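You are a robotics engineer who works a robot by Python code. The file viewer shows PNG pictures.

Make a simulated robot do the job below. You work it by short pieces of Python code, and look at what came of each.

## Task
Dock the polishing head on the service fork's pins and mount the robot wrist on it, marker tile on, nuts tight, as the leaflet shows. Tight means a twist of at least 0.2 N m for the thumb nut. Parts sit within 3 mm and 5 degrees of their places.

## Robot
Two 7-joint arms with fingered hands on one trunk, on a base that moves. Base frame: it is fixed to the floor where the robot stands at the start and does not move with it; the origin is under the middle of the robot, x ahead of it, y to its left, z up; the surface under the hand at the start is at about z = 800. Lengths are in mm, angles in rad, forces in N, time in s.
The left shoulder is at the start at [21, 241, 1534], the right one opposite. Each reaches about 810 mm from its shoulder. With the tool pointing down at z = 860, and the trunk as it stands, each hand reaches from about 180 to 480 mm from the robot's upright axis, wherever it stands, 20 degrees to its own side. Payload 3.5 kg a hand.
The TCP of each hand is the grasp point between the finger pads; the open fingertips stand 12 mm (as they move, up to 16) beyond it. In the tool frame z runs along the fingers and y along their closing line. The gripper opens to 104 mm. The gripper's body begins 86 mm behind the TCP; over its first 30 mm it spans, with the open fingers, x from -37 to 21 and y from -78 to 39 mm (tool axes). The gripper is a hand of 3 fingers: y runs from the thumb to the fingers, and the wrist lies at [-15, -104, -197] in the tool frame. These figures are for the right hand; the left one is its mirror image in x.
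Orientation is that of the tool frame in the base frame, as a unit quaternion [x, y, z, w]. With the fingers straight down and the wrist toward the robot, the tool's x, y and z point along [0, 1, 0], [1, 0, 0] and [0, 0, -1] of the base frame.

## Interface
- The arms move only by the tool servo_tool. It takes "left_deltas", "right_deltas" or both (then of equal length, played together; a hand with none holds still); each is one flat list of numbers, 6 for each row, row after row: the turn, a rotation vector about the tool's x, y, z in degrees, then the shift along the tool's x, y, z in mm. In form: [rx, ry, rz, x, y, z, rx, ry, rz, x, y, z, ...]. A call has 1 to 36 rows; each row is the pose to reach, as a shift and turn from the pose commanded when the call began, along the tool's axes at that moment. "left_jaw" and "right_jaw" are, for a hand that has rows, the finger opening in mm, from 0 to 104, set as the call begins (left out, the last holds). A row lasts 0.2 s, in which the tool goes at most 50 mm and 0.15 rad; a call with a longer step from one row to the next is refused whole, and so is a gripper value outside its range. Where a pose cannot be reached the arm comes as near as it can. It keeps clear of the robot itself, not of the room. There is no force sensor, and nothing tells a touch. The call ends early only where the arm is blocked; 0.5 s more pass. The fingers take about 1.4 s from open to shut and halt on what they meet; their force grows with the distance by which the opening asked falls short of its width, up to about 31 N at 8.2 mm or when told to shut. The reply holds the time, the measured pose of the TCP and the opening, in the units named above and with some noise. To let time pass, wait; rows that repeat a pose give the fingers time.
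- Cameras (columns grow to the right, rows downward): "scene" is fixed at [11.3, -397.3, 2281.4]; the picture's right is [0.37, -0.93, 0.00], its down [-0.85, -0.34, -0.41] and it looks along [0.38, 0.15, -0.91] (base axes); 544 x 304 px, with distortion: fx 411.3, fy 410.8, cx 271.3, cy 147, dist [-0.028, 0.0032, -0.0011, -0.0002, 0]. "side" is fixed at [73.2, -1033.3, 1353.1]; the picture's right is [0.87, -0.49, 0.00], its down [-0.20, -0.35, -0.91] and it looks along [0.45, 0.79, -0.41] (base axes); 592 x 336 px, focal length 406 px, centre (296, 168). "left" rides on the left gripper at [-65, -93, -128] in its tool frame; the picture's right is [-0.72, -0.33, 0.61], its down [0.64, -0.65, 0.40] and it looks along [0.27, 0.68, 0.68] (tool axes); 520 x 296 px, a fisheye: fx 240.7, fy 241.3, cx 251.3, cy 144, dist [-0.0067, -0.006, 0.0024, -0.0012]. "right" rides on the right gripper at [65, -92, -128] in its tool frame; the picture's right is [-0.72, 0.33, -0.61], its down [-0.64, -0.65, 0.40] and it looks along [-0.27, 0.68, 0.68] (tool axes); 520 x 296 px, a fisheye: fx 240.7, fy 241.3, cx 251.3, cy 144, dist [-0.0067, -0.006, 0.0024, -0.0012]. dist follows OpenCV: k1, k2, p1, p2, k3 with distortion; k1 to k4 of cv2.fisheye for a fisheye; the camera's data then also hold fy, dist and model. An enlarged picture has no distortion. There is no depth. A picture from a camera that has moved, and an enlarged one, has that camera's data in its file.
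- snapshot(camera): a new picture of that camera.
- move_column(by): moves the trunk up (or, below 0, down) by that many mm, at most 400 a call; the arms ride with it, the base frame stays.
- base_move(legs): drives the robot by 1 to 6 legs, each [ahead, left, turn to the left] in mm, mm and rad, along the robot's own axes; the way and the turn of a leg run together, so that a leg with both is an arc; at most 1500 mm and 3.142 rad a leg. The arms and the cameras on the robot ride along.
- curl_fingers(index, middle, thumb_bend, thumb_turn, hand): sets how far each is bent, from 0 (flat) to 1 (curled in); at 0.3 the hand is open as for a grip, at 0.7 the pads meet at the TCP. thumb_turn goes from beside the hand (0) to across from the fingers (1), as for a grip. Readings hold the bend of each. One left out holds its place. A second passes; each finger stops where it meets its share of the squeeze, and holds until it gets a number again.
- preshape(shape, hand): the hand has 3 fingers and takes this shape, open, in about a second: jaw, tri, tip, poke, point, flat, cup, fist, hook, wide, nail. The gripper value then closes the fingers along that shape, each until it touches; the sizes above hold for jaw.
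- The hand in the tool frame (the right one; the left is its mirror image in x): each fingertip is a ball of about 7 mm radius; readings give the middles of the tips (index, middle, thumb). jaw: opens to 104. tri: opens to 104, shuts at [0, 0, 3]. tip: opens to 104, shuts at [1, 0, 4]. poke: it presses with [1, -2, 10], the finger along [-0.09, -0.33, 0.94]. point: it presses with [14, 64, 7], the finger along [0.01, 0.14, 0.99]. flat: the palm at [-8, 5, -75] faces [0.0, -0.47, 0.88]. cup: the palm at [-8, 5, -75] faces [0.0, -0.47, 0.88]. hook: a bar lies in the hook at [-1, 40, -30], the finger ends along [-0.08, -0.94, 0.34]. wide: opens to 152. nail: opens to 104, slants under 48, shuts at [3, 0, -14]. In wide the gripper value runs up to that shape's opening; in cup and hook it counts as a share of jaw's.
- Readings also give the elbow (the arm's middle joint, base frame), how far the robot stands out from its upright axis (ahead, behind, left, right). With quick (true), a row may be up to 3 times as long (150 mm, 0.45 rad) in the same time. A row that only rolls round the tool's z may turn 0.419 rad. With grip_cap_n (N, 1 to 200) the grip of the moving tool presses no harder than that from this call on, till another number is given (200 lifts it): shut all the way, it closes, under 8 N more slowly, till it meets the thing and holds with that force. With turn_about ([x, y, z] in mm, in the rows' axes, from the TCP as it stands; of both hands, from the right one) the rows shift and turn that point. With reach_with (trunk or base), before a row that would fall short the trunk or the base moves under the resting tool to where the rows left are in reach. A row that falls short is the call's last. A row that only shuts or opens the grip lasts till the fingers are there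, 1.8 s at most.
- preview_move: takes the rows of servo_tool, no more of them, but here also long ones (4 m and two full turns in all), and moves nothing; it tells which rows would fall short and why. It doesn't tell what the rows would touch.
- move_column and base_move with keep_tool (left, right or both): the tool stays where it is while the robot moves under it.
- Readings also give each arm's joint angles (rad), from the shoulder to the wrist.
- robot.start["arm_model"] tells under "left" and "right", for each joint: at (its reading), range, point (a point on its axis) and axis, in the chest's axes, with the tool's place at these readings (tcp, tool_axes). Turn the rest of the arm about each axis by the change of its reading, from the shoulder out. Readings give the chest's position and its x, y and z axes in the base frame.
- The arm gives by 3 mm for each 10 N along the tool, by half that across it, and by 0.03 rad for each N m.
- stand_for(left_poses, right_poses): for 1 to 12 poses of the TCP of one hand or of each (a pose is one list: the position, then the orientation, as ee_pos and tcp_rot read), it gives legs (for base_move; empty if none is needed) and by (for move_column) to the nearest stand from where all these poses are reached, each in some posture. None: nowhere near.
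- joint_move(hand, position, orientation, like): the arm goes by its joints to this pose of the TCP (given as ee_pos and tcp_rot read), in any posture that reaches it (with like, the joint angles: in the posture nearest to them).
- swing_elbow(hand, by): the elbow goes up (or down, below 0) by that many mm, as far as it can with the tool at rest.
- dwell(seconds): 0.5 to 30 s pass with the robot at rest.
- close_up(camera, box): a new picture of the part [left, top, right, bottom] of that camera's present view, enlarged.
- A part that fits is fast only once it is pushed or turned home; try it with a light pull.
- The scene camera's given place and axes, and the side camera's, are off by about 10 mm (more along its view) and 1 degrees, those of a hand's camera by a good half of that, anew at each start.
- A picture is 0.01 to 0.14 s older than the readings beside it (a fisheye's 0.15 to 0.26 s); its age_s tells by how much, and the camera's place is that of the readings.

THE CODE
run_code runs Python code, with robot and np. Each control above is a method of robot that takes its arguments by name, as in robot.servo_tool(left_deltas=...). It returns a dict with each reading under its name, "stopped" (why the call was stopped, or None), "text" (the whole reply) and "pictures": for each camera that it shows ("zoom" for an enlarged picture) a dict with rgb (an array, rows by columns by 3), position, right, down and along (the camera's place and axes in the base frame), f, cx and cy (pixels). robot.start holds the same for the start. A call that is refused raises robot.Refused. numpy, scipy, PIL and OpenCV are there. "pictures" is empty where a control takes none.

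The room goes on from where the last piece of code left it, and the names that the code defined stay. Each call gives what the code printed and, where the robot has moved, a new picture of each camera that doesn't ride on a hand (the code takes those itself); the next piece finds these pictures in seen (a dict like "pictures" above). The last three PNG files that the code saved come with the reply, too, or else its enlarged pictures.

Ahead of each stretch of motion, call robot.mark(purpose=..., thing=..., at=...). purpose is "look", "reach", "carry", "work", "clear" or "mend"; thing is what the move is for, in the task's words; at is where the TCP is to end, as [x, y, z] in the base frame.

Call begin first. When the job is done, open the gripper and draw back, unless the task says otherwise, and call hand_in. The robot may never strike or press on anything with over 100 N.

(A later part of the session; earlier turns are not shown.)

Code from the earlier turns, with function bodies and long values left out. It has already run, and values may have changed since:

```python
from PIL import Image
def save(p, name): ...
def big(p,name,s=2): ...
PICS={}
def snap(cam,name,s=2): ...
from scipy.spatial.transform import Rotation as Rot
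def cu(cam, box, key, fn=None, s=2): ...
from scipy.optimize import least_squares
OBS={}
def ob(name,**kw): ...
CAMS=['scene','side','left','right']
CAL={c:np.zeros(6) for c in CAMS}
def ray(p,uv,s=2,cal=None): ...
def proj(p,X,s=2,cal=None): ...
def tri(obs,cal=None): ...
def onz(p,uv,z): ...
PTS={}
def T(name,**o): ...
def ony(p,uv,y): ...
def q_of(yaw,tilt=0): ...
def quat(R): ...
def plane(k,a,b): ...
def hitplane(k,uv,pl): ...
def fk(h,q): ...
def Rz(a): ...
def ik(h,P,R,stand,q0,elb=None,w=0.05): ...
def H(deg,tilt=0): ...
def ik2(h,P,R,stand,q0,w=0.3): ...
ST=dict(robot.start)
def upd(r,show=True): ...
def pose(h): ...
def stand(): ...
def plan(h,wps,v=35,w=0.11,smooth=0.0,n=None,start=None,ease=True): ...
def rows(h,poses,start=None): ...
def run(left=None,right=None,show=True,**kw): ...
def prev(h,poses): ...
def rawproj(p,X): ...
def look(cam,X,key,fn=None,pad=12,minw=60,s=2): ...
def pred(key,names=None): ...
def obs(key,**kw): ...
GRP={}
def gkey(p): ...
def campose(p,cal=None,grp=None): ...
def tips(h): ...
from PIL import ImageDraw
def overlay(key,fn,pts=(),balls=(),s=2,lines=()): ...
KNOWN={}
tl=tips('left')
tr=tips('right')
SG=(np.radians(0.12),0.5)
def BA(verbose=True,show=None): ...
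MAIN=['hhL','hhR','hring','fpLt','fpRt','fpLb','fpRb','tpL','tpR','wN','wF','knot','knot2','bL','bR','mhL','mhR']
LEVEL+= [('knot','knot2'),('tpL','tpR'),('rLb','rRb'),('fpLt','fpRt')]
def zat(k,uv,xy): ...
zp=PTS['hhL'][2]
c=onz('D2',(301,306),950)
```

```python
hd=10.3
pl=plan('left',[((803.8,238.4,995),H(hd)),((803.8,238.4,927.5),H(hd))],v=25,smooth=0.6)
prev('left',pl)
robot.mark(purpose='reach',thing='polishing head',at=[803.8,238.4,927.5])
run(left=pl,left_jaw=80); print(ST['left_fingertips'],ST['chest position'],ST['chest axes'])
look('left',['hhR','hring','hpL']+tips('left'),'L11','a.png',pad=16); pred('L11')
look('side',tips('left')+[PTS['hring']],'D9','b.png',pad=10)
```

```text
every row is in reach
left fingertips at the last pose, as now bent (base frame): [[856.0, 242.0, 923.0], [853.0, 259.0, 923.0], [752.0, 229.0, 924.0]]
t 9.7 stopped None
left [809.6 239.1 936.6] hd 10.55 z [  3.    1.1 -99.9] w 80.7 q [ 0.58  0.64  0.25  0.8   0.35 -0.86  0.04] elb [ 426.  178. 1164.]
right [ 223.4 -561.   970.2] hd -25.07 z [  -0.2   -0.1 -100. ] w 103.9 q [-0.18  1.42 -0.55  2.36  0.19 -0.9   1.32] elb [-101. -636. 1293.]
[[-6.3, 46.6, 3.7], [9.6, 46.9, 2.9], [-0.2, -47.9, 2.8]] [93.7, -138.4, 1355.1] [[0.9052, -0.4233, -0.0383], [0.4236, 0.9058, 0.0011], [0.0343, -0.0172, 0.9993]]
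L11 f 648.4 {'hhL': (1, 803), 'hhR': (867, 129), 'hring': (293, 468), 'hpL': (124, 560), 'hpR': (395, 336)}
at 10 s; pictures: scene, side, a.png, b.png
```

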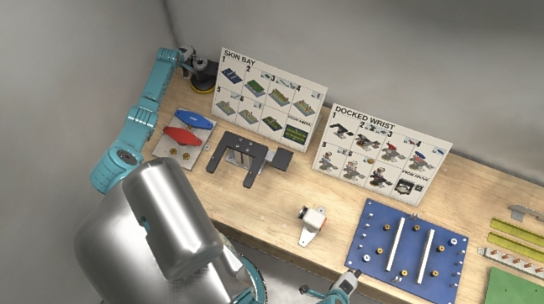

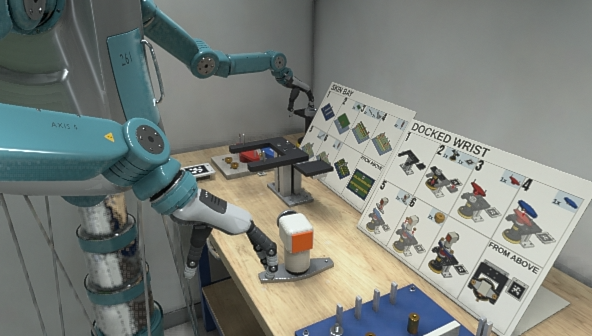

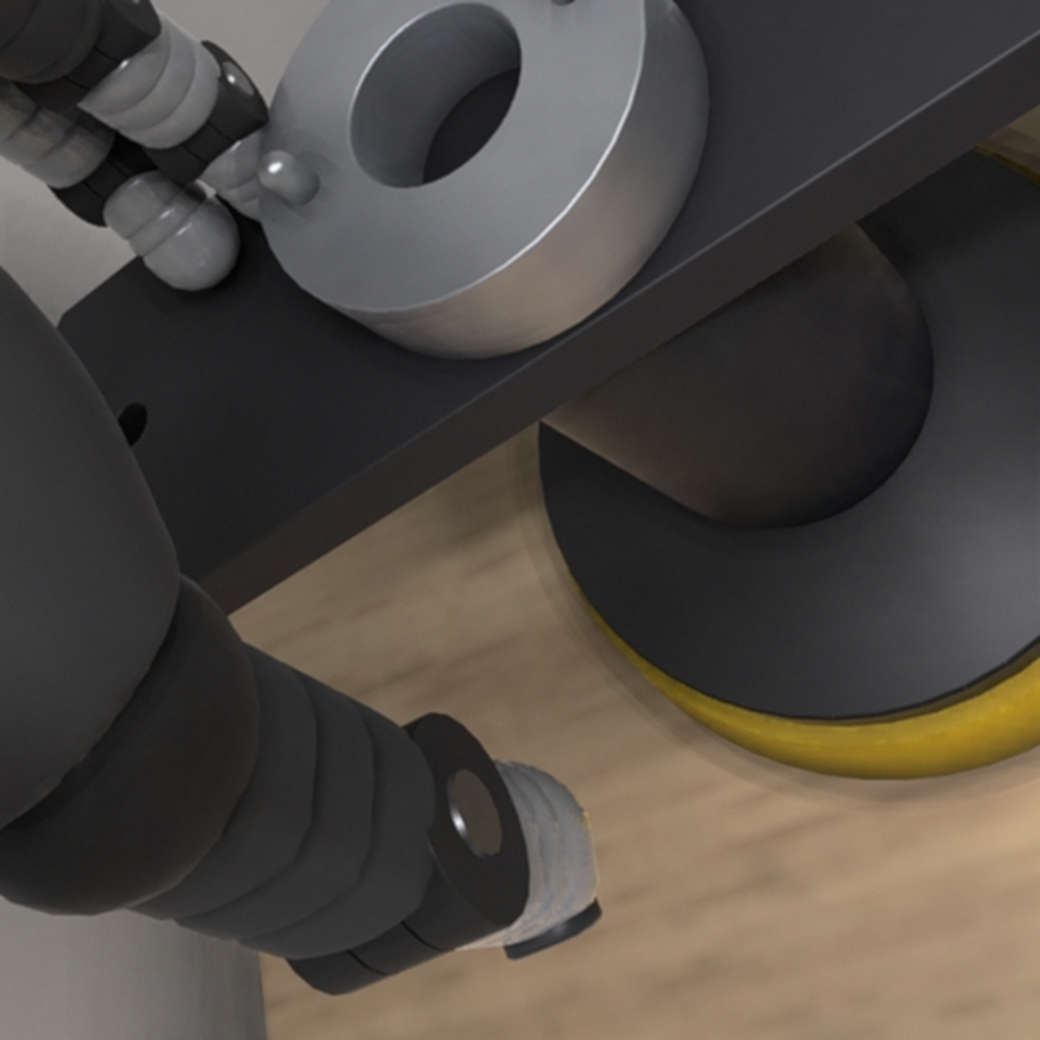

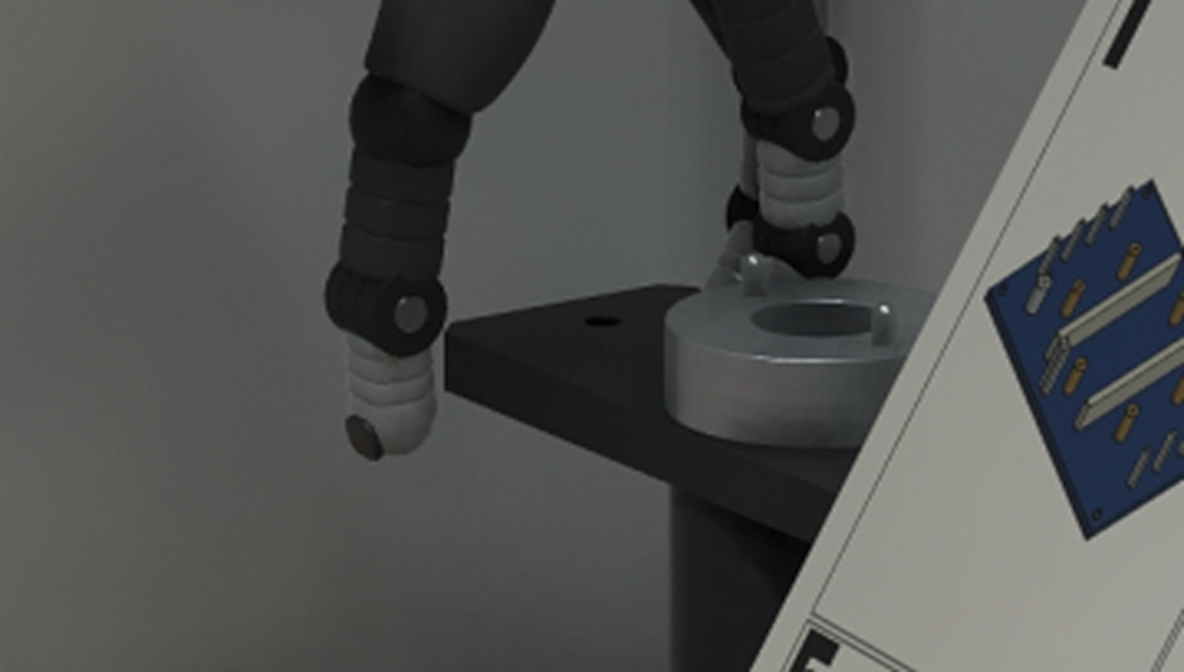

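```python
print(ST['text'])
overlay('D9','a.png',pts=['hhL','hring','hpL','hpR'],balls=[(t,7) for t in tips('left')])
print(PICS['L11']['position'],PICS['L11']['along'],PICS['L11']['age_s'])
look('scene',['hhL','hhR','hring'],'S10',pad=15); overlay('S10','b.png',pts=['hhL','hhR','hring','hpL','hpR'],balls=[(t,7) for t in tips('left')])
look('left',['hhR','hring','hpL']+tips('left'),'L12',pad=40); overlay('L12','c.png',pts=['hhL','hhR','hring','hpL','hpR'],balls=[(t,7) for t in tips('left')])
print(pose('left'), PICS['L12']['position'])
```

```text
time_s: 9.7
left_ee_pos: [809.6, 239.1, 936.6]
left_tcp_rot: [0.639, 0.769, 0.014, 0.008]
left_gripper_width: 80.7
left_shape: jaw
left_bend: [0.39, 0.4, 0.39, 0.99]
left_fingertips: [[-6.3, 46.6, 3.7], [9.6, 46.9, 2.9], [-0.2, -47.9, 2.8]]
left_joint angles: [0.578, 0.637, 0.253, 0.801, 0.347, -0.864, 0.038]
left_elbow: [425.9, 178.0, 1164.4]
right_ee_pos: [223.4, -561.0, 970.2]
right_tcp_rot: [0.844, 0.537, -0.001, 0.0]
right_gripper_width: 103.9
right_shape: jaw
right_bend: [0.3, 0.3, 0.3, 0.97]
right_fingertips: [[6.3, 58.2, 2.6], [-11.3, 59.2, 4.5], [-1.0, -58.9, 2.6]]
right_joint angles: [-0.182, 1.421, -0.548, 2.361, 0.192, -0.899, 1.319]
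right_elbow: [-101.2, -635.8, 1292.6]
left joints allow a turn about the tool's z of: [0.349, -0.873]
trunk travel left (down, up): [-448.0, 306.0]
robot x, y, heading: [83.3, -130.2, -0.439]
stands out: [560.0, 240.0, 699.0, 608.0]
chest position: [93.7, -138.4, 1355.1]
chest axes: [[0.9052, -0.4233, -0.0383], [0.4236, 0.9058, 0.0011], [0.0343, -0.0172, 0.9993]]
[ 726.5  155.7 1061.8] [ 0.64  0.4  -0.66] 0.236
(array([809.6, 239.1, 936.6]), array([[-0.18,  0.98,  0.03],
       [ 0.98,  0.18,  0.01],
       [ 0.01,  0.03, -1.  ]])) [ 726.5  155.7 1061.8]
at 10 s; pictures: a.png, b.png, c.png
```

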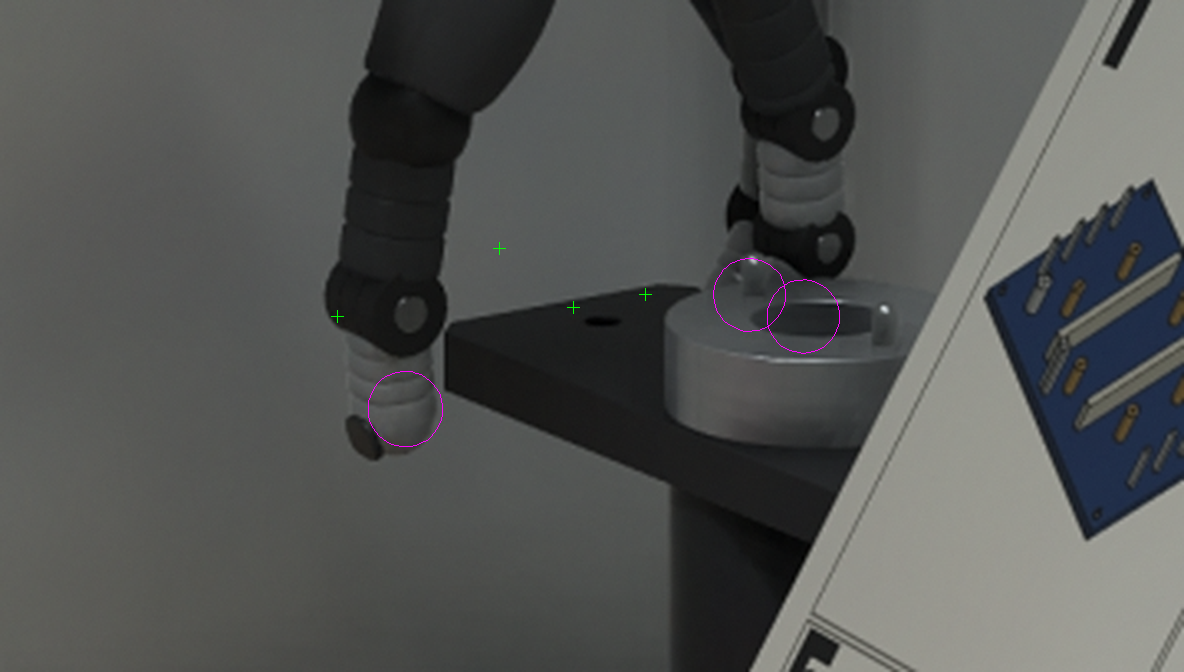

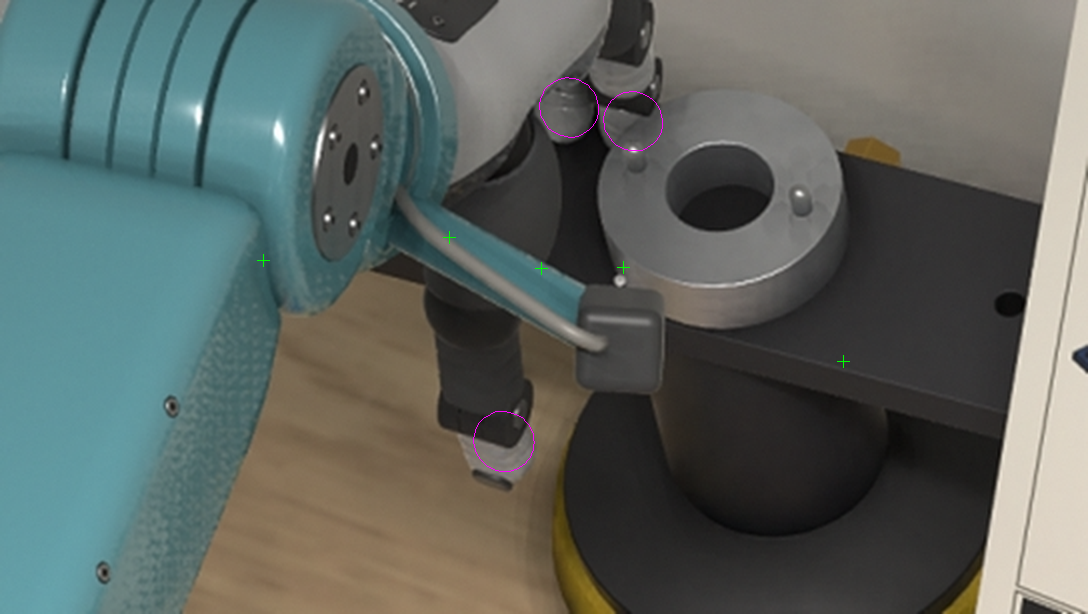

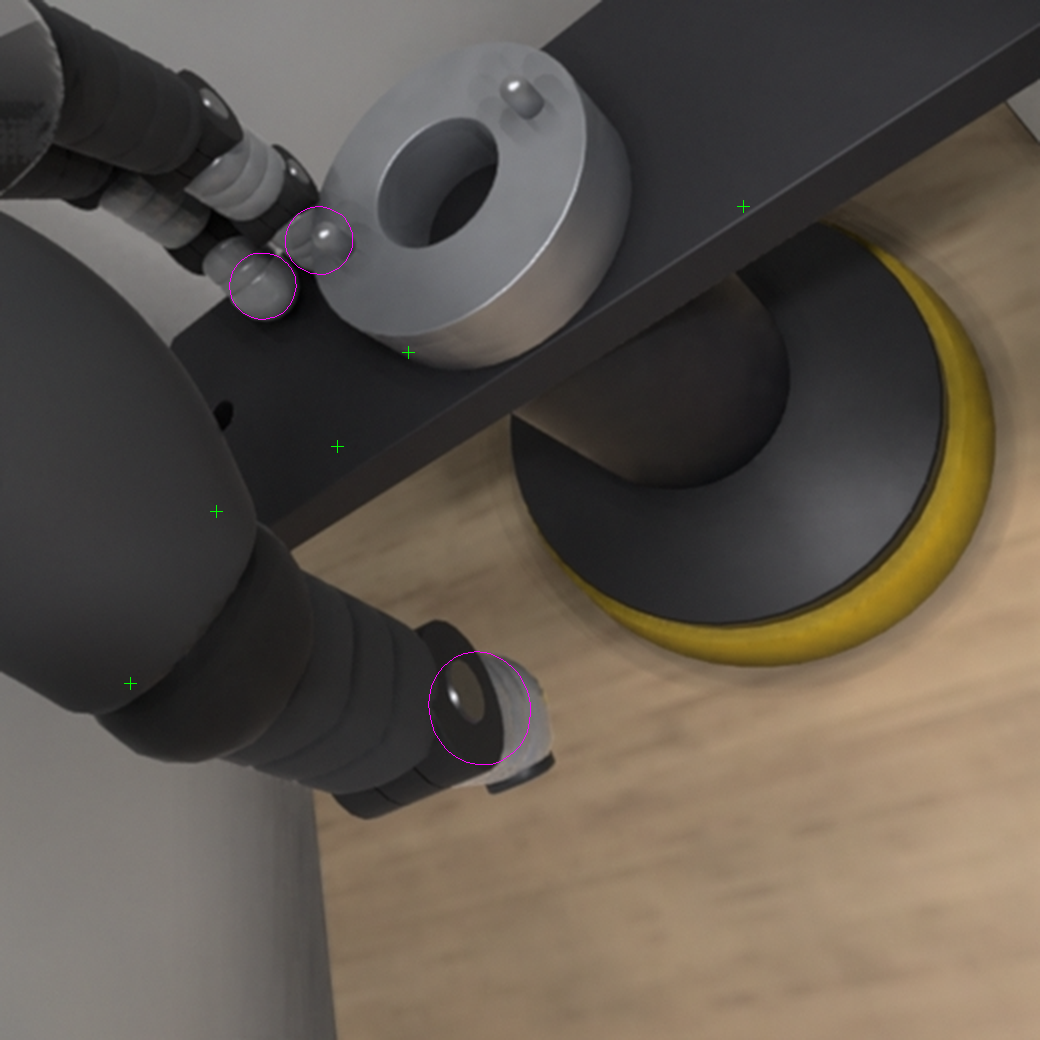

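```python
print(np.array([p for p,_ in pl]))
obs('D9',h2L=(602,321),h2ring=(815,317),h2pL=(752,257),h2pR=(884,307))
obs('S10',h2R=(1009,304),h2ring=(720,186),h2pR=(799,191))
obs('L12',h2ring=(437,183),h2pL=(324,233),h2pR=(512,85))
for n in ['h2ring','h2pL','h2pR']: T(n,**OBS[n])
a=onz('D9',(602,321),927.2); b=onz('S10',(1009,304),927.2); print(a,b,(a+b)/2,np.linalg.norm(a-b),np.degrees(np.arctan2(*(a-b)[[1,0]])))
print(onz('L11',(131,425),927.2))
T('skinTL',**OBS['skinTL']); T('skinBL',S2=(812,125),L9=(498,224),R1=(988,449))
snap('left','a.png')
cu('scene',[160,45,240,110],'S11','b.png')
```

```text
[[ 697.46  208.56 1023.99]
 [ 712.17  212.69 1019.98]
 [ 734.24  218.88 1013.97]
 [ 756.31  225.08 1007.95]
 [ 778.19  231.21 1001.78]
 [ 796.38  236.32  992.65]
 [ 803.21  238.23  974.43]
 [ 803.79  238.4   951.19]
 [ 803.8   238.4   935.4 ]
 [ 803.8   238.4   927.5 ]]
h2ring [839.79 208.26 945.1 ] {'D9': 5.3, 'S10': 3.7, 'L12': 5.4}
h2pL [837.04 227.43 952.53] {'D9': 3.8, 'L12': 4.1}
h2pR [841.59 187.33 951.89] {'D9': 4.4, 'S10': 2.9, 'L12': 5.1}
[834.24 280.3  927.2 ] [846.35 138.07 927.2 ] [840.29 209.18 927.2 ] 142.74310654169088 94.86759405412515
[836.27 279.37 927.2 ]
skinTL [ 853.93  106.92 1066.7 ] {'S6': 0.7, 'D6': 1.6, 'L2': 0.8}
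skinBL [705.95 115.65 805.66] {'S2': 2.8, 'L9': 3.6, 'R1': 1.4}
at 10 s; pictures: a.png, b.png
```

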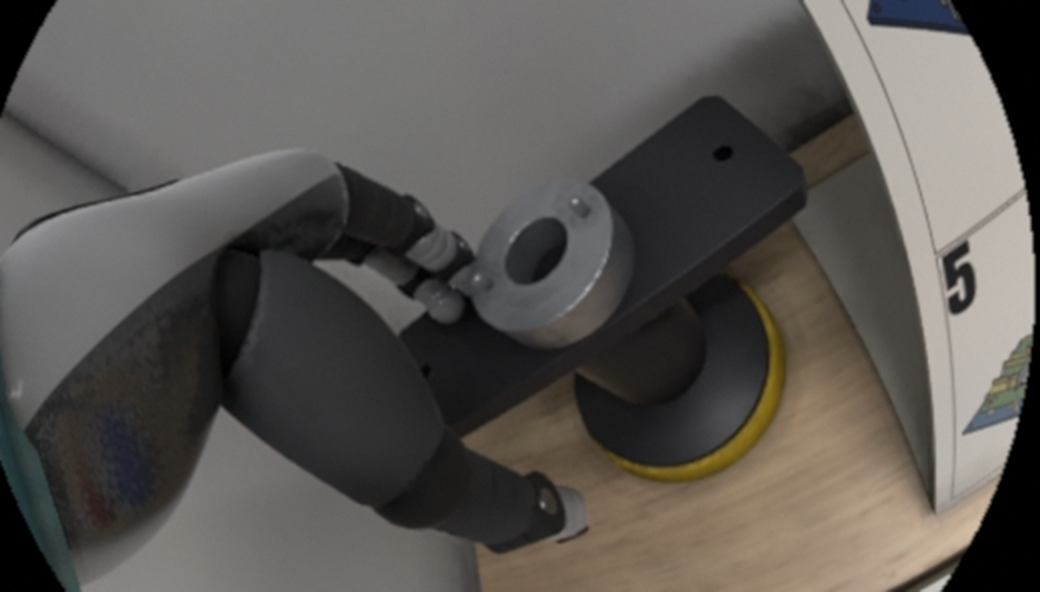

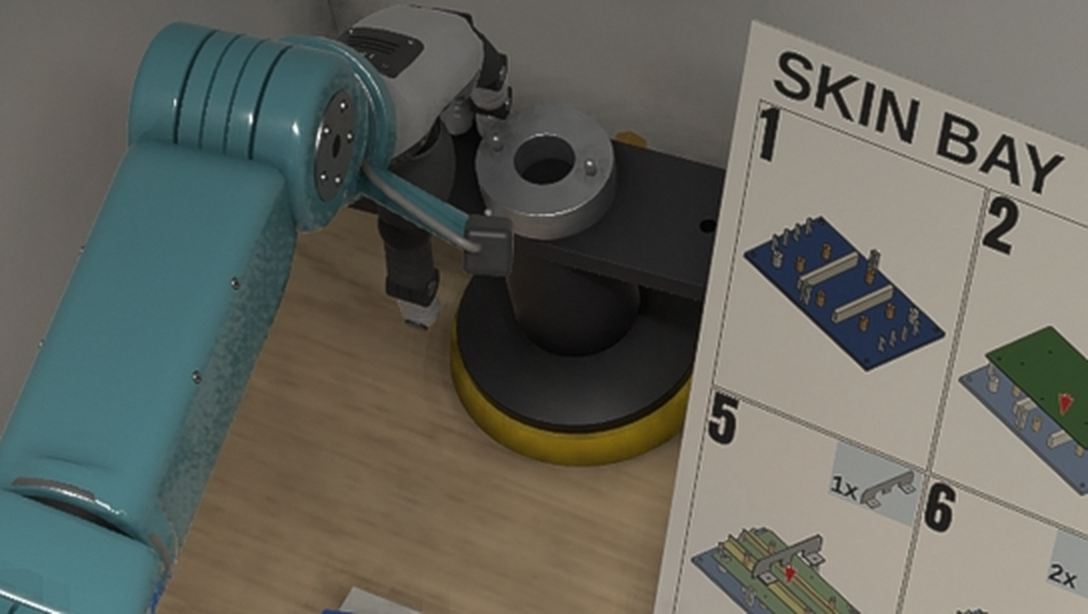

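```python
CMD={'left':(np.array([803.8,238.4,927.5]),H(10.3))}
def run(left=None,right=None,show=True,cmd=False,**kw):
    a={}
    if left is not None and right is not None:
        n=max(len(left),len(right)); left=left+[left[-1]]*(n-len(left)); right=right+[right[-1]]*(n-len(right))
    for h,p in (('left',left),('right',right)):
        if p is not None: a[h+'_deltas']=rows(h,p,CMD[h] if cmd else None)
    r=robot.servo_tool(**a,**kw)
    for h,p in (('left',left),('right',right)):
        if p is not None: CMD[h]=p[-1]
    return upd(r,show)
pl=plan('left',[((803.8,238.4,985),H(10.3)),((838,209.2,1050),H(4.9))],v=25,smooth=0.5,start=CMD['left'])
r=robot.preview_move(left_deltas=rows('left',pl,CMD['left'])); print(r['text'])
robot.mark(purpose='mend',thing='polishing head',at=[840,209,975])
run(left=pl,cmd=True,left_jaw=84)
r=upd(robot.move_column(by=-75,keep_tool='right')); print(ST['chest position'],ST['chest axes'],ST['left_fingertips'])
PTS['h2L']=a; PTS['h2R']=b; PTS['h2ring']=np.array([840.3,209.2,944.3])
look('left',['h2L','h2R','h2ring'],'L13',pad=16); overlay('L13','a.png',pts=['h2L','h2R','h2ring']); pred('L13',['h2L','h2R','h2ring'])
look('side',['h2L','h2ring']+tips('left'),'D10',pad=10); overlay('D10','b.png',pts=['h2L','h2ring'],balls=[(t,7) for t in tips('left')])
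```

```text
every row is in reach
left fingertips at the last pose, as now bent (base frame): [[886.0, 207.0, 1045.0], [884.0, 223.0, 1046.0], [791.0, 205.0, 1046.0]]
t 11.7 stopped None
left [ 838.7  209.  1050. ] hd 5.43 z [  -0.2    0.7 -100. ] w 84.6 q [ 0.79  0.69  0.17  0.91  0.36 -1.17 -0.01] elb [ 457.  175. 1208.]
right [ 224.4 -559.4  970.8] hd -25.07 z [  -0.2   -0.1 -100. ] w 103.9 q [-0.18  1.42 -0.55  2.36  0.19 -0.9   1.32] elb [-101. -636. 1293.]
t 13.0 stopped None
left [ 839.   208.4 1006.2] hd 5.35 z [   0.3    0.6 -100. ] w 84.6 q [ 0.77  0.7   0.18  0.95  0.37 -1.18  0.  ] elb [ 461.  176. 1156.]
right [ 224.7 -559.6  971.7] hd -25.07 z [  -0.2   -0.1 -100. ] w 103.9 q [-0.18  1.62 -0.49  2.49  0.24 -0.9   1.46] elb [ -88. -647. 1306.]
[101.0, -138.5, 1313.3] [[0.9043, -0.4229, -0.0578], [0.4236, 0.9058, 0.0001], [0.0523, -0.0246, 0.9983]] [[-6.4, 49.0, 3.9], [11.0, 49.1, 4.0], [0.5, -50.1, 2.9]]
L13 f 684.8 {'h2L': (103, 723), 'h2R': (834, 211), 'h2ring': (381, 467)}
at 13 s; pictures: scene, side, a.png, b.png
```

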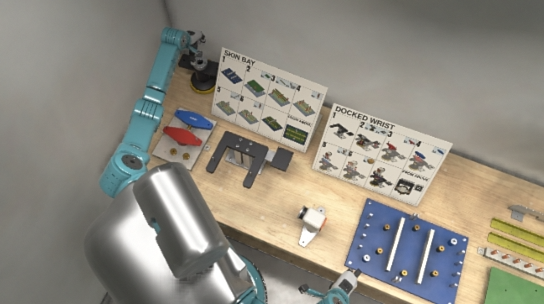

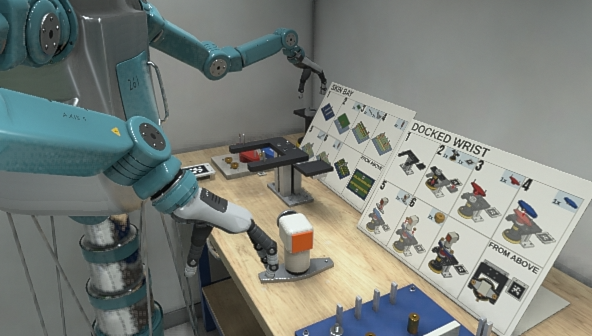

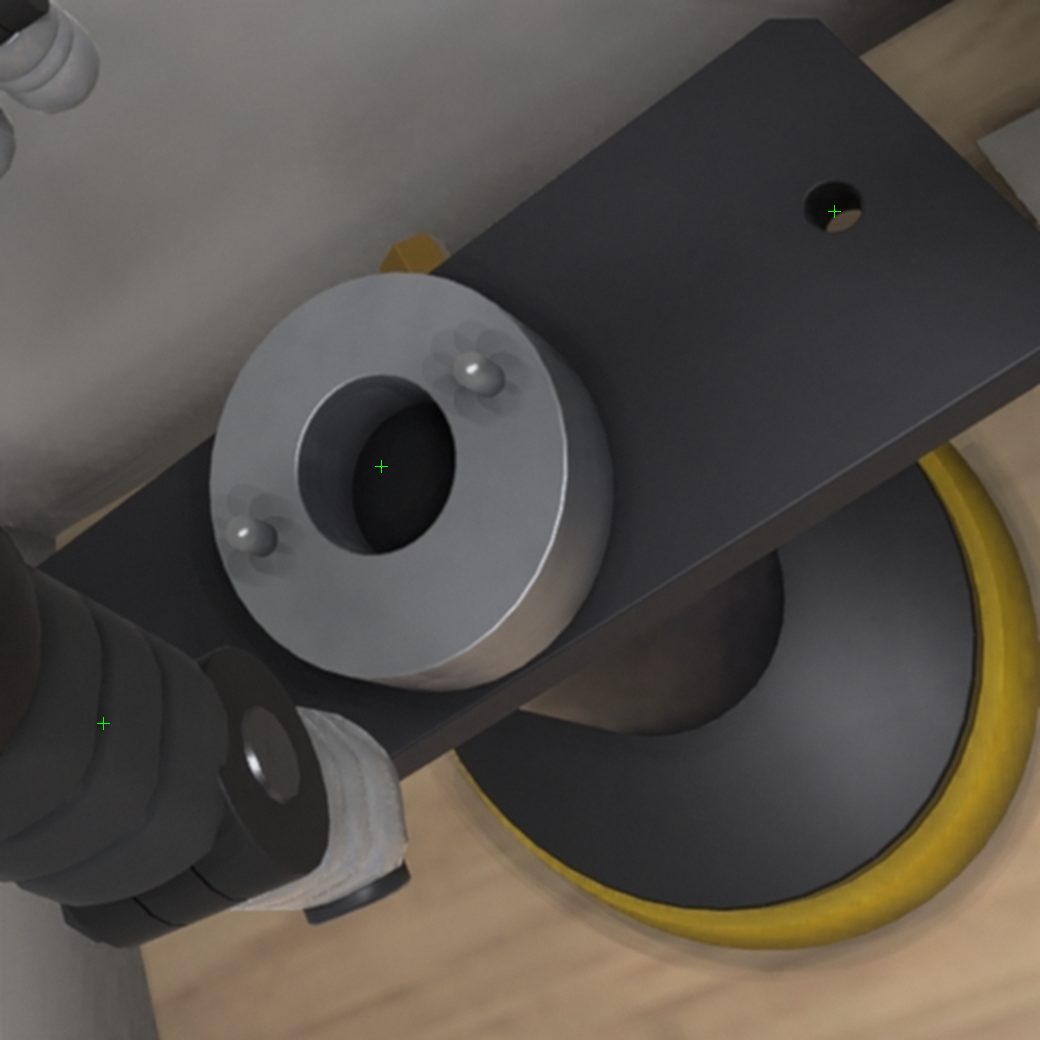

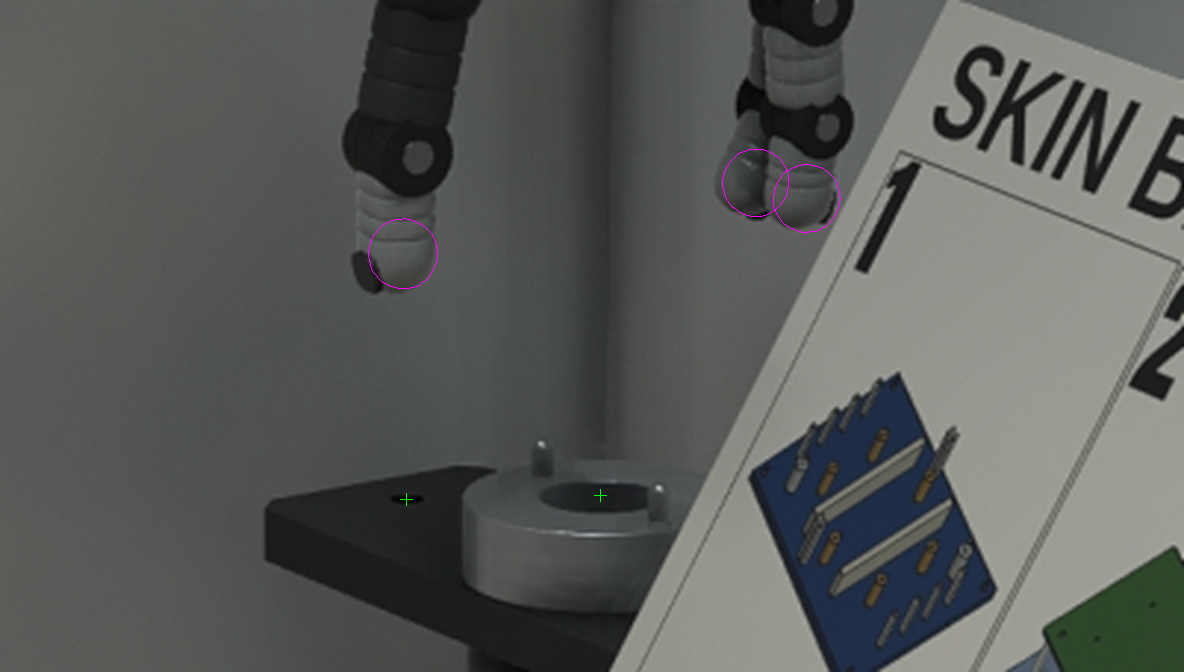

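```python
robot.mark(purpose='reach',thing='polishing head',at=[840.5,209.3,925])
r=upd(robot.move_column(by=-40))
look('left',['h2L','h2R','h2ring'],'L14',pad=16)
def blob(key,X,rad=14,thr=None,dark=True):
    p=PICS[key]; g=np.asarray(p['rgb']).astype(float).mean(2); u,v=proj(key,X,1)
    x0,y0=int(u-rad),int(v-rad); w=g[max(y0,0):y0+2*rad+1,max(x0,0):x0+2*rad+1]
    return w
overlay('L14','a.png',pts=['h2L','h2R','h2ring']); pred('L14',['h2L','h2R','h2ring'])
pl=plan('left',[((840.8,209.3,925),H(4.9))],v=14); prev('left',pl)
```

```text
t 14.2 stopped None
left [838.6 209.  965.9] hd 5.35 z [   0.3    0.6 -100. ] w 84.6 q [ 0.74  0.71  0.19  1.01  0.4  -1.21  0.02] elb [ 462.  180. 1111.]
right [ 224.9 -560.2  929.8] hd -25.00 z [  -0.2   -0.1 -100. ] w 103.9 q [ 0.09  1.64 -0.76  2.51  0.21 -0.9   1.48] elb [ -86. -653. 1271.]
L14 f 643.1 {'h2L': (102, 768), 'h2R': (867, 201), 'h2ring': (376, 485)}
every row is in reach
left fingertips at the last pose, as now bent (base frame): [[890.0, 207.0, 920.0], [888.0, 224.0, 920.0], [791.0, 205.0, 921.0]]
at 14 s; pictures: scene, side, a.png
```

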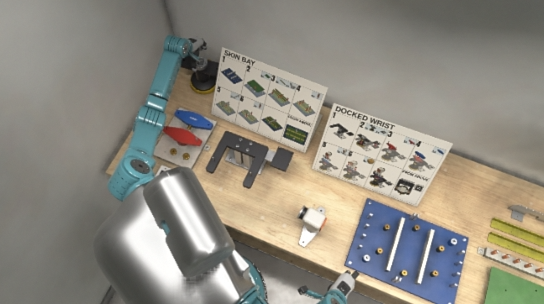

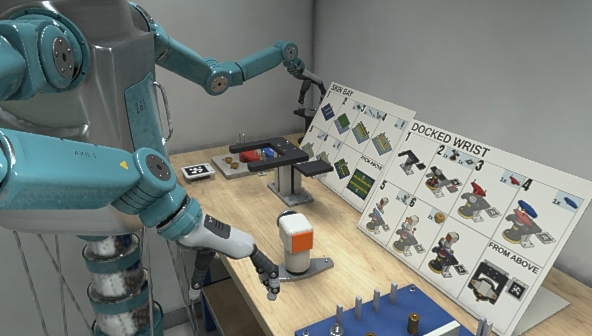

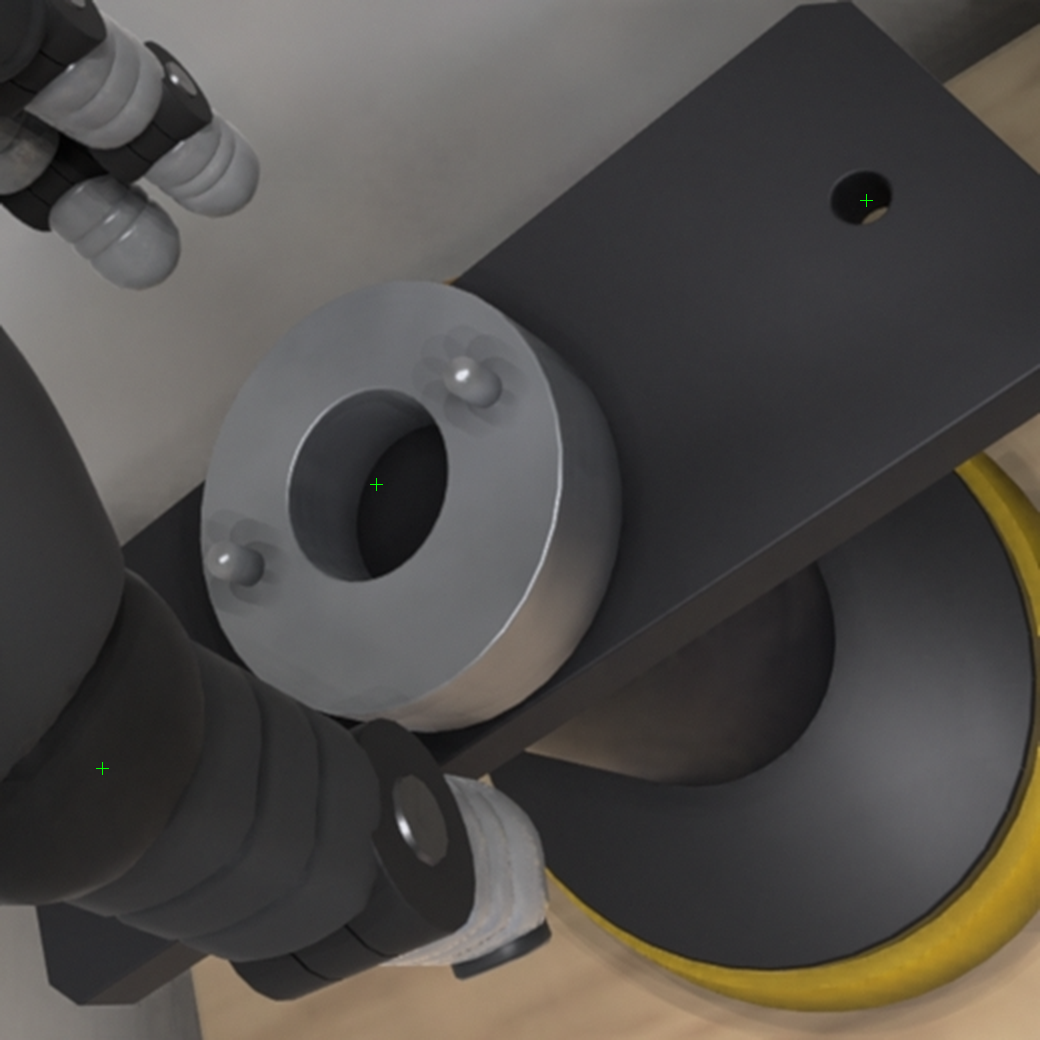

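```python
obs('L13',h2R=(833,206),h2ring=(377,465)); obs('L14',h2R=(862,198),h2ring=(368,485)); obs('D10',h2L=(406,499))
for n in ('h2pL','h2pR'): OBS.pop(n)
OBS['h2ring'].pop('L12'); LEVEL+=[('h2L','h2R'),('h2L','hhL'),('h2ring','hring')]
pl=plan('left',[((841,209.6,925),H(4.9))],v=14)
run(left=pl)
P,R=pose('left')
assert abs(P[2]-925)<2.5
def grip(h,w,n=1,**kw):
    r=robot.servo_tool(**{h+'_deltas':[0.]*6*n,h+'_jaw':w},**kw); upd(r); print(ST[h+'_fingertips'],ST[h+'_bend']); return r
grip('left',0)
look('left',['h2L','h2R','h2ring']+tips('left'),'L15',pad=16); overlay('L15','a.png',pts=['h2L','h2R','h2ring'],balls=[(t,7) for t in tips('left')])
look('side',['h2L','h2ring']+tips('left'),'D11',pad=10); overlay('D11','b.png',pts=['h2L','h2ring'],balls=[(t,7) for t in tips('left')])
```

```text
t 15.6 stopped None
left [840.4 208.  924.8] hd 4.94 z [  -0.4   -0.7 -100. ] w 84.6 q [ 0.75  0.69  0.19  0.88  0.41 -1.08 -0.03] elb [ 460.  176. 1104.]
right [ 225.1 -560.4  929.5] hd -25.07 z [  -0.1    0.2 -100. ] w 103.9 q [ 0.09  1.64 -0.76  2.51  0.21 -0.9   1.48] elb [ -86. -653. 1271.]
t 17.3 stopped None
left [840.9 208.  924.7] hd 4.94 z [  -0.4   -0.2 -100. ] w 53.8 q [ 0.74  0.69  0.18  0.88  0.41 -1.08 -0.03] elb [ 460.  176. 1104.]
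right [ 225.4 -560.4  929.3] hd -25.07 z [  -0.1    0.2 -100. ] w 103.9 q [ 0.09  1.64 -0.76  2.51  0.21 -0.9   1.48] elb [ -86. -653. 1271.]
[[-5.8, 34.1, 4.7], [10.9, 34.2, 3.9], [0.7, -34.8, 3.4]] [0.49, 0.49, 0.5, 1.0]
at 17 s; pictures: scene, side, a.png, b.png
```

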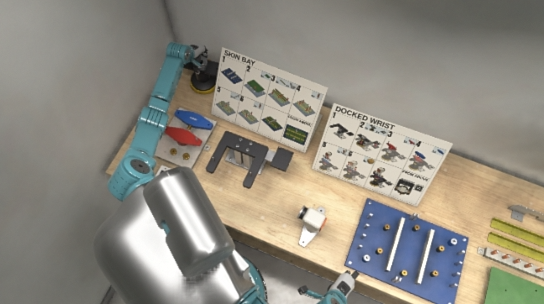

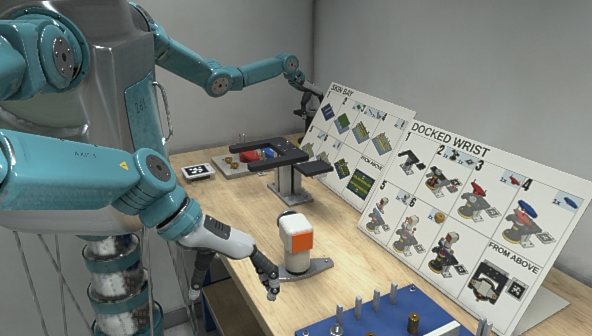

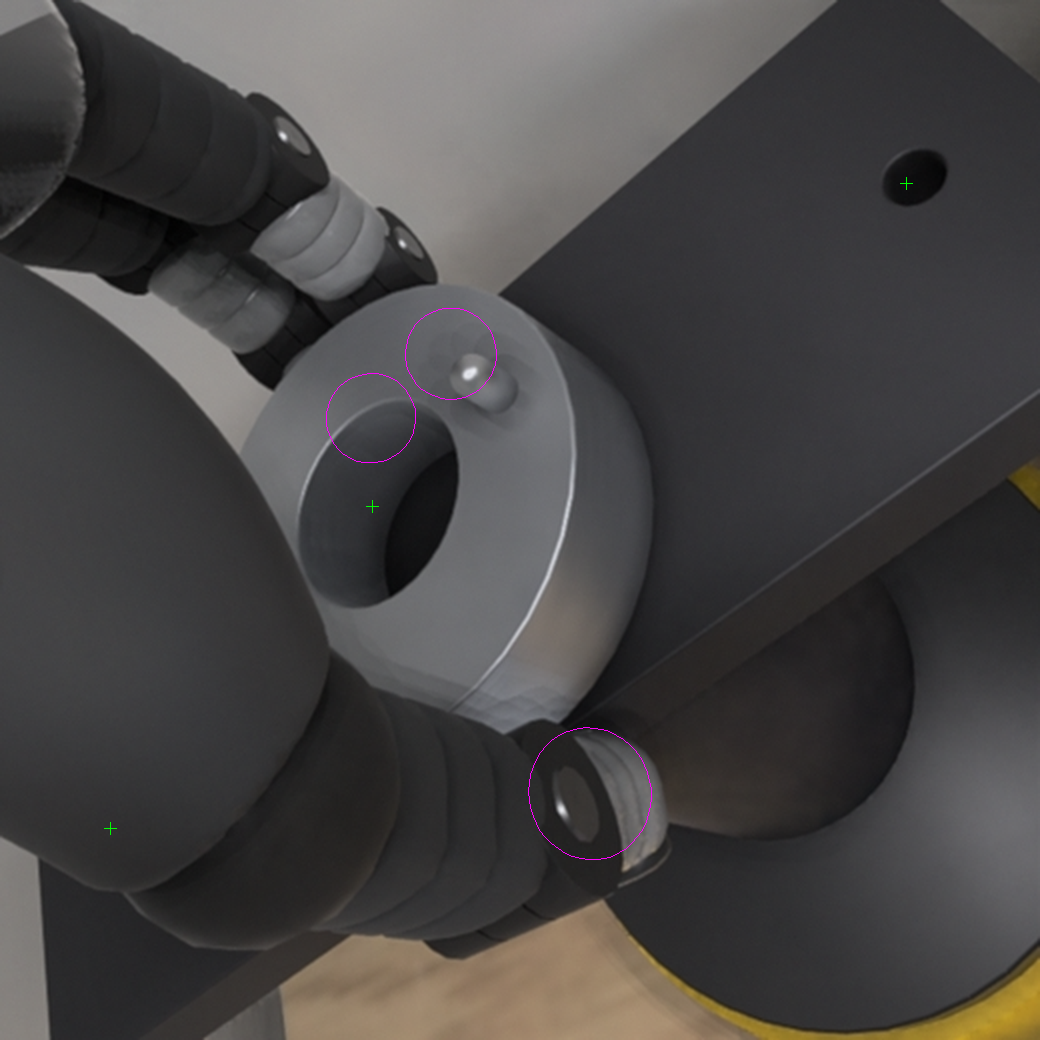

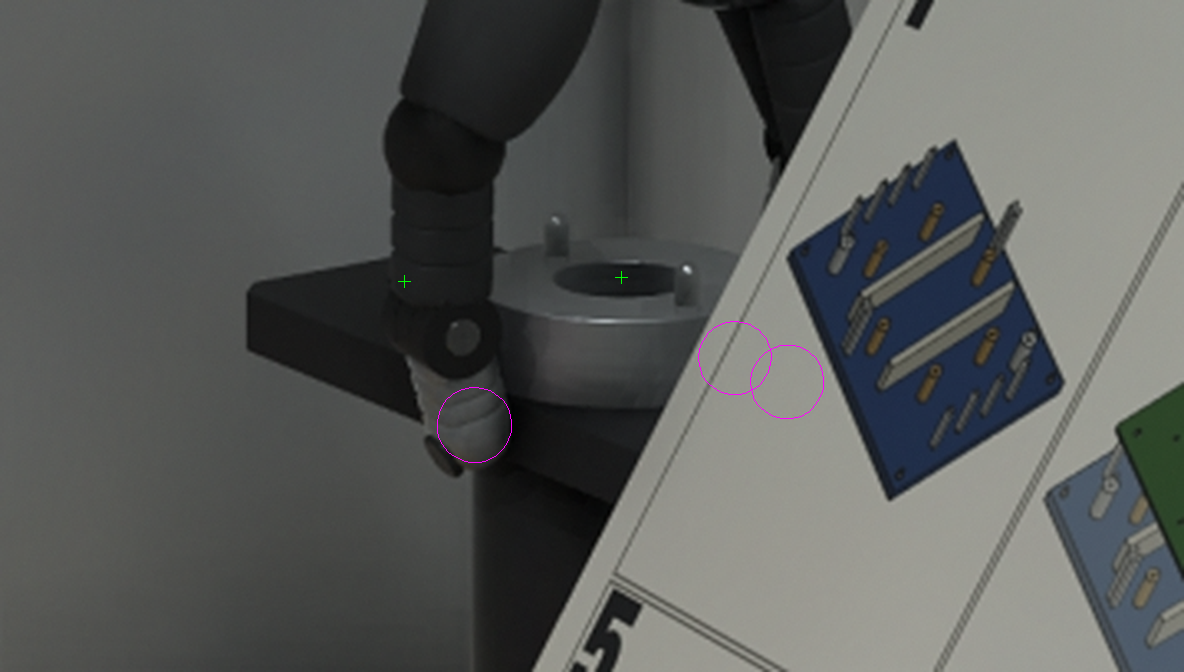

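```python
robot.mark(purpose='carry',thing='polishing head',at=[466,-95,960])
pl=plan('left',[((840,213,942),H(4.9)),((790,240,965),H(2))],v=14,smooth=0.6)
run(left=pl); print(ST['left_fingertips'])
def tool2w(h,x): P,R=pose(h); return P+R@np.array(x,float)
look('left',[tool2w('left',x) for x in [(-72,0,-2),(0,0,-19),(0,-35,4),(0,35,4)]],'L16',pad=16); overlay('L16','a.png',pts=[tool2w('left',x) for x in [(-71,0,-2.5),(0.8,0,-19.5)]])
look('side',[tool2w('left',x) for x in [(-90,0,-2),(90,0,-19),(0,-60,125),(0,60,125)]],'D12','b.png',pad=8)
```

```text
t 19.3 stopped None
left [790.8 242.4 963.2] hd 1.94 z [   0.1    0.4 -100. ] w 46.1 q [ 0.48  0.78  0.35  1.25  0.55 -1.28 -0.03] elb [ 415.  219. 1089.]
right [ 226.2 -560.6  929.4] hd -25.07 z [  -0.3    0.1 -100. ] w 103.9 q [ 0.09  1.64 -0.76  2.51  0.21 -0.9   1.48] elb [ -86. -653. 1271.]
[[-6.5, 32.7, 4.3], [10.3, 34.3, 3.9], [-1.6, -35.6, 3.3]]
at 19 s; pictures: scene, side, a.png, b.png
```

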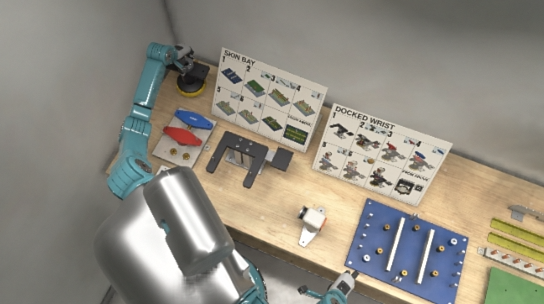

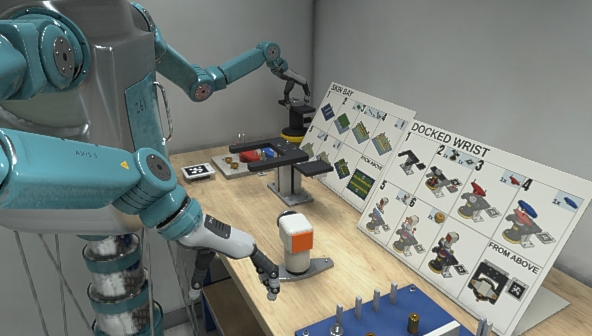

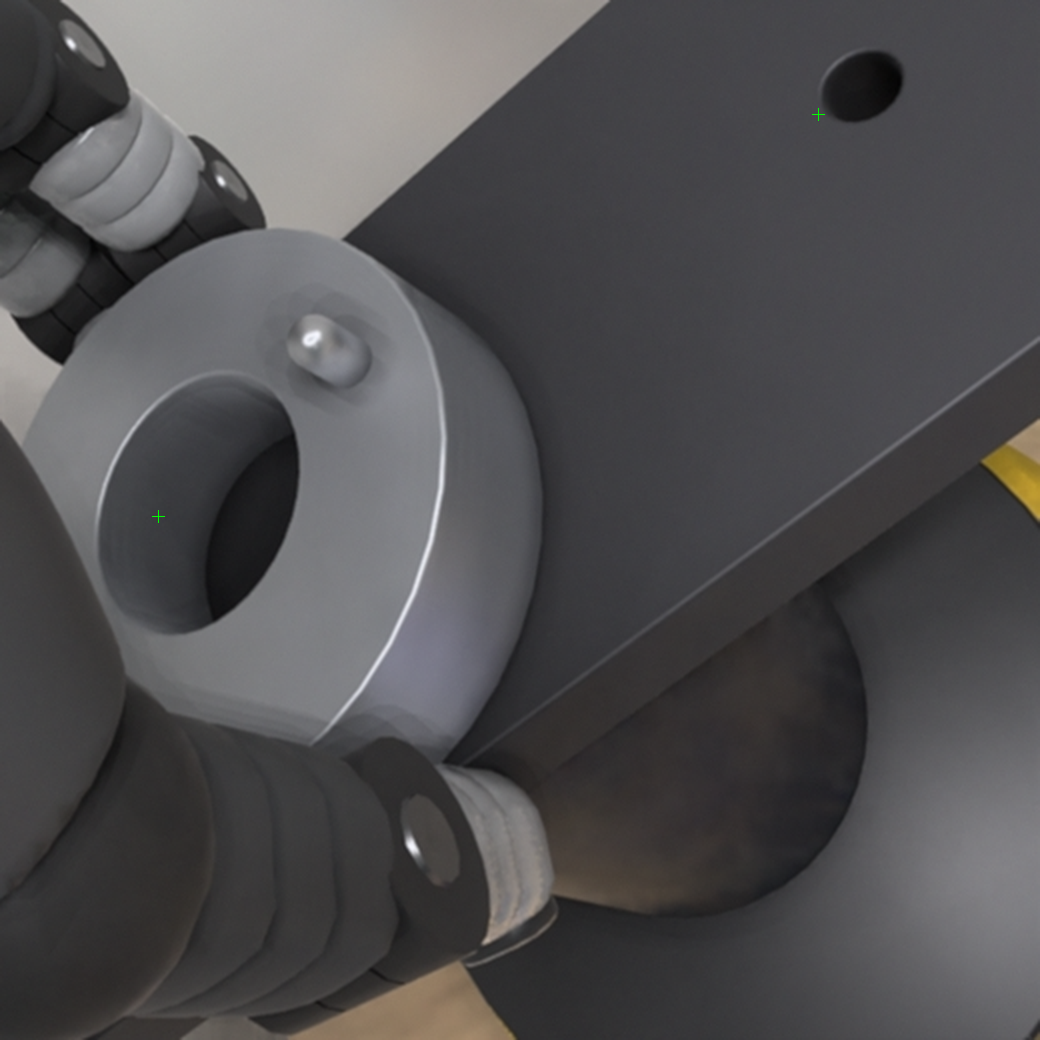

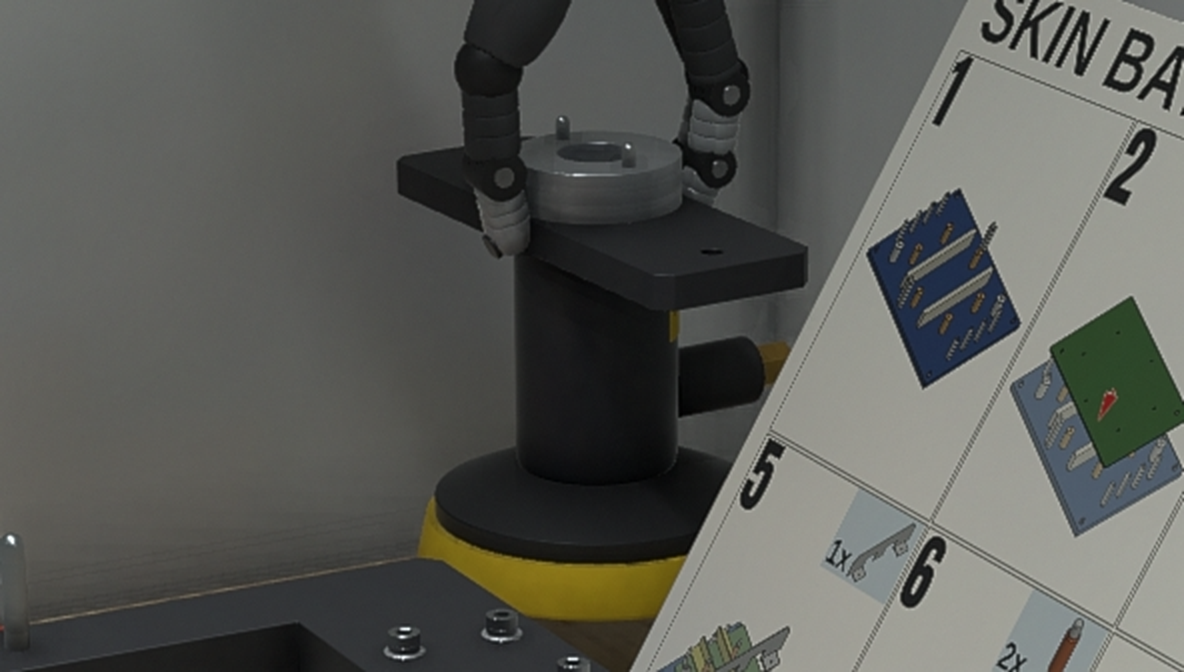

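```python
r=upd(robot.move_column(by=110)); print(ST['chest position'],ST['left_fingertips'])
HD=np.degrees(np.arctan2(*(PTS['fpLt']+PTS['fpLb']-PTS['fpRt']-PTS['fpRb'])[[1,0]]))-90; print(HD)
wp=[((700,160,1125),H(-8)),((620,0,1130),H(-50)),((530,-65,1130),H(-105)),((430,-90,1130),H(-155)),((360,-92,1120),H(HD-180))]
pl=plan('left',wp,v=28,w=0.11,smooth=1.0); print(len(pl)); prev('left',pl)
q=np.array(ST['left_joint angles'])
for P,R in pl[::3]:
    q,e,pts,m=ik2('left',P,R,stand(),q); print(P.round(),q,round(m,2),pts[3].round())
```

```text
t 21.2 stopped None
left [ 791.2  240.6 1071.7] hd 1.94 z [  -0.1   -0.4 -100. ] w 46.2 q [ 0.51  0.8   0.26  1.17  0.57 -1.24 -0.01] elb [ 412.  225. 1207.]
right [ 226.8 -560.4 1038.6] hd -25.07 z [  -0.3    0.1 -100. ] w 103.9 q [ 0.11  1.58 -0.76  2.46  0.32 -0.91  1.38] elb [ -99. -646. 1359.]
[94.6, -134.2, 1376.5] [[-6.5, 32.7, 4.3], [10.3, 34.3, 3.9], [-1.6, -35.6, 3.3]]
-1.634466998690101
35
left hand would fall short: row 34 (row 34: joint 4 at its end (1 is at the shoulder); short by 10.0 mm and 5.114 rad; another posture of the arm reaches the last pose; with reach_with the robot looks for a place from which the rows are in reach)
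left fingertips at the last pose, as now bent (base frame): [[325.0, -83.0, 1116.0], [324.0, -100.0, 1116.0], [393.0, -90.0, 1117.0]]
[ 785.  235. 1075.] [ 0.44  0.79  0.27  1.23  0.57 -1.27  0.  ] 0.74 [ 410.  227. 1202.]
[ 735.  191. 1105.] [ 0.27  0.77  0.36  1.6   0.62 -1.45  0.08] 0.56 [ 380.  238. 1182.]
[ 687.  132. 1125.] [ 0.17  0.77  0.36  1.87  0.73 -1.56  0.1 ] 0.45 [ 363.  246. 1175.]
[ 651.   62. 1128.] [ 0.18  0.78  0.25  1.98  0.89 -1.56  0.  ] 0.45 [ 365.  245. 1175.]
[ 617.    2. 1130.] [ 0.24  0.78  0.11  2.04  1.04 -1.56 -0.13] 0.45 [ 376.  237. 1178.]
[ 586.  -24. 1130.] [ 0.28  0.81  0.02  2.03  1.23 -1.56 -0.34] 0.45 [ 384.  238. 1185.]
[ 556.  -46. 1130.] [ 0.36  0.86 -0.11  2.02  1.41 -1.56 -0.55] 0.45 [ 398.  239. 1199.]
[ 524.  -65. 1130.] [ 0.48  0.9  -0.32  2.    1.58 -1.56 -0.74] 0.45 [ 416.  236. 1218.]
[ 488.  -76. 1130.] [ 0.64  0.95 -0.55  2.02  1.73 -1.56 -0.93] 0.45 [ 434.  233. 1240.]
[ 451.  -85. 1130.] [ 0.84  0.95 -0.84  2.05  1.85 -1.56 -1.11] 0.45 [ 455.  221. 1263.]
[ 408.  -90. 1127.] [ 1.03  0.91 -1.11  2.11  1.92 -1.56 -1.26] 0.41 [ 474.  199. 1282.]
[ 365.  -92. 1121.] [ 1.15  0.83 -1.31  2.19  1.95 -1.56 -1.36] 0.33 [ 489.  172. 1292.]
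at 21 s; pictures: scene, side
```

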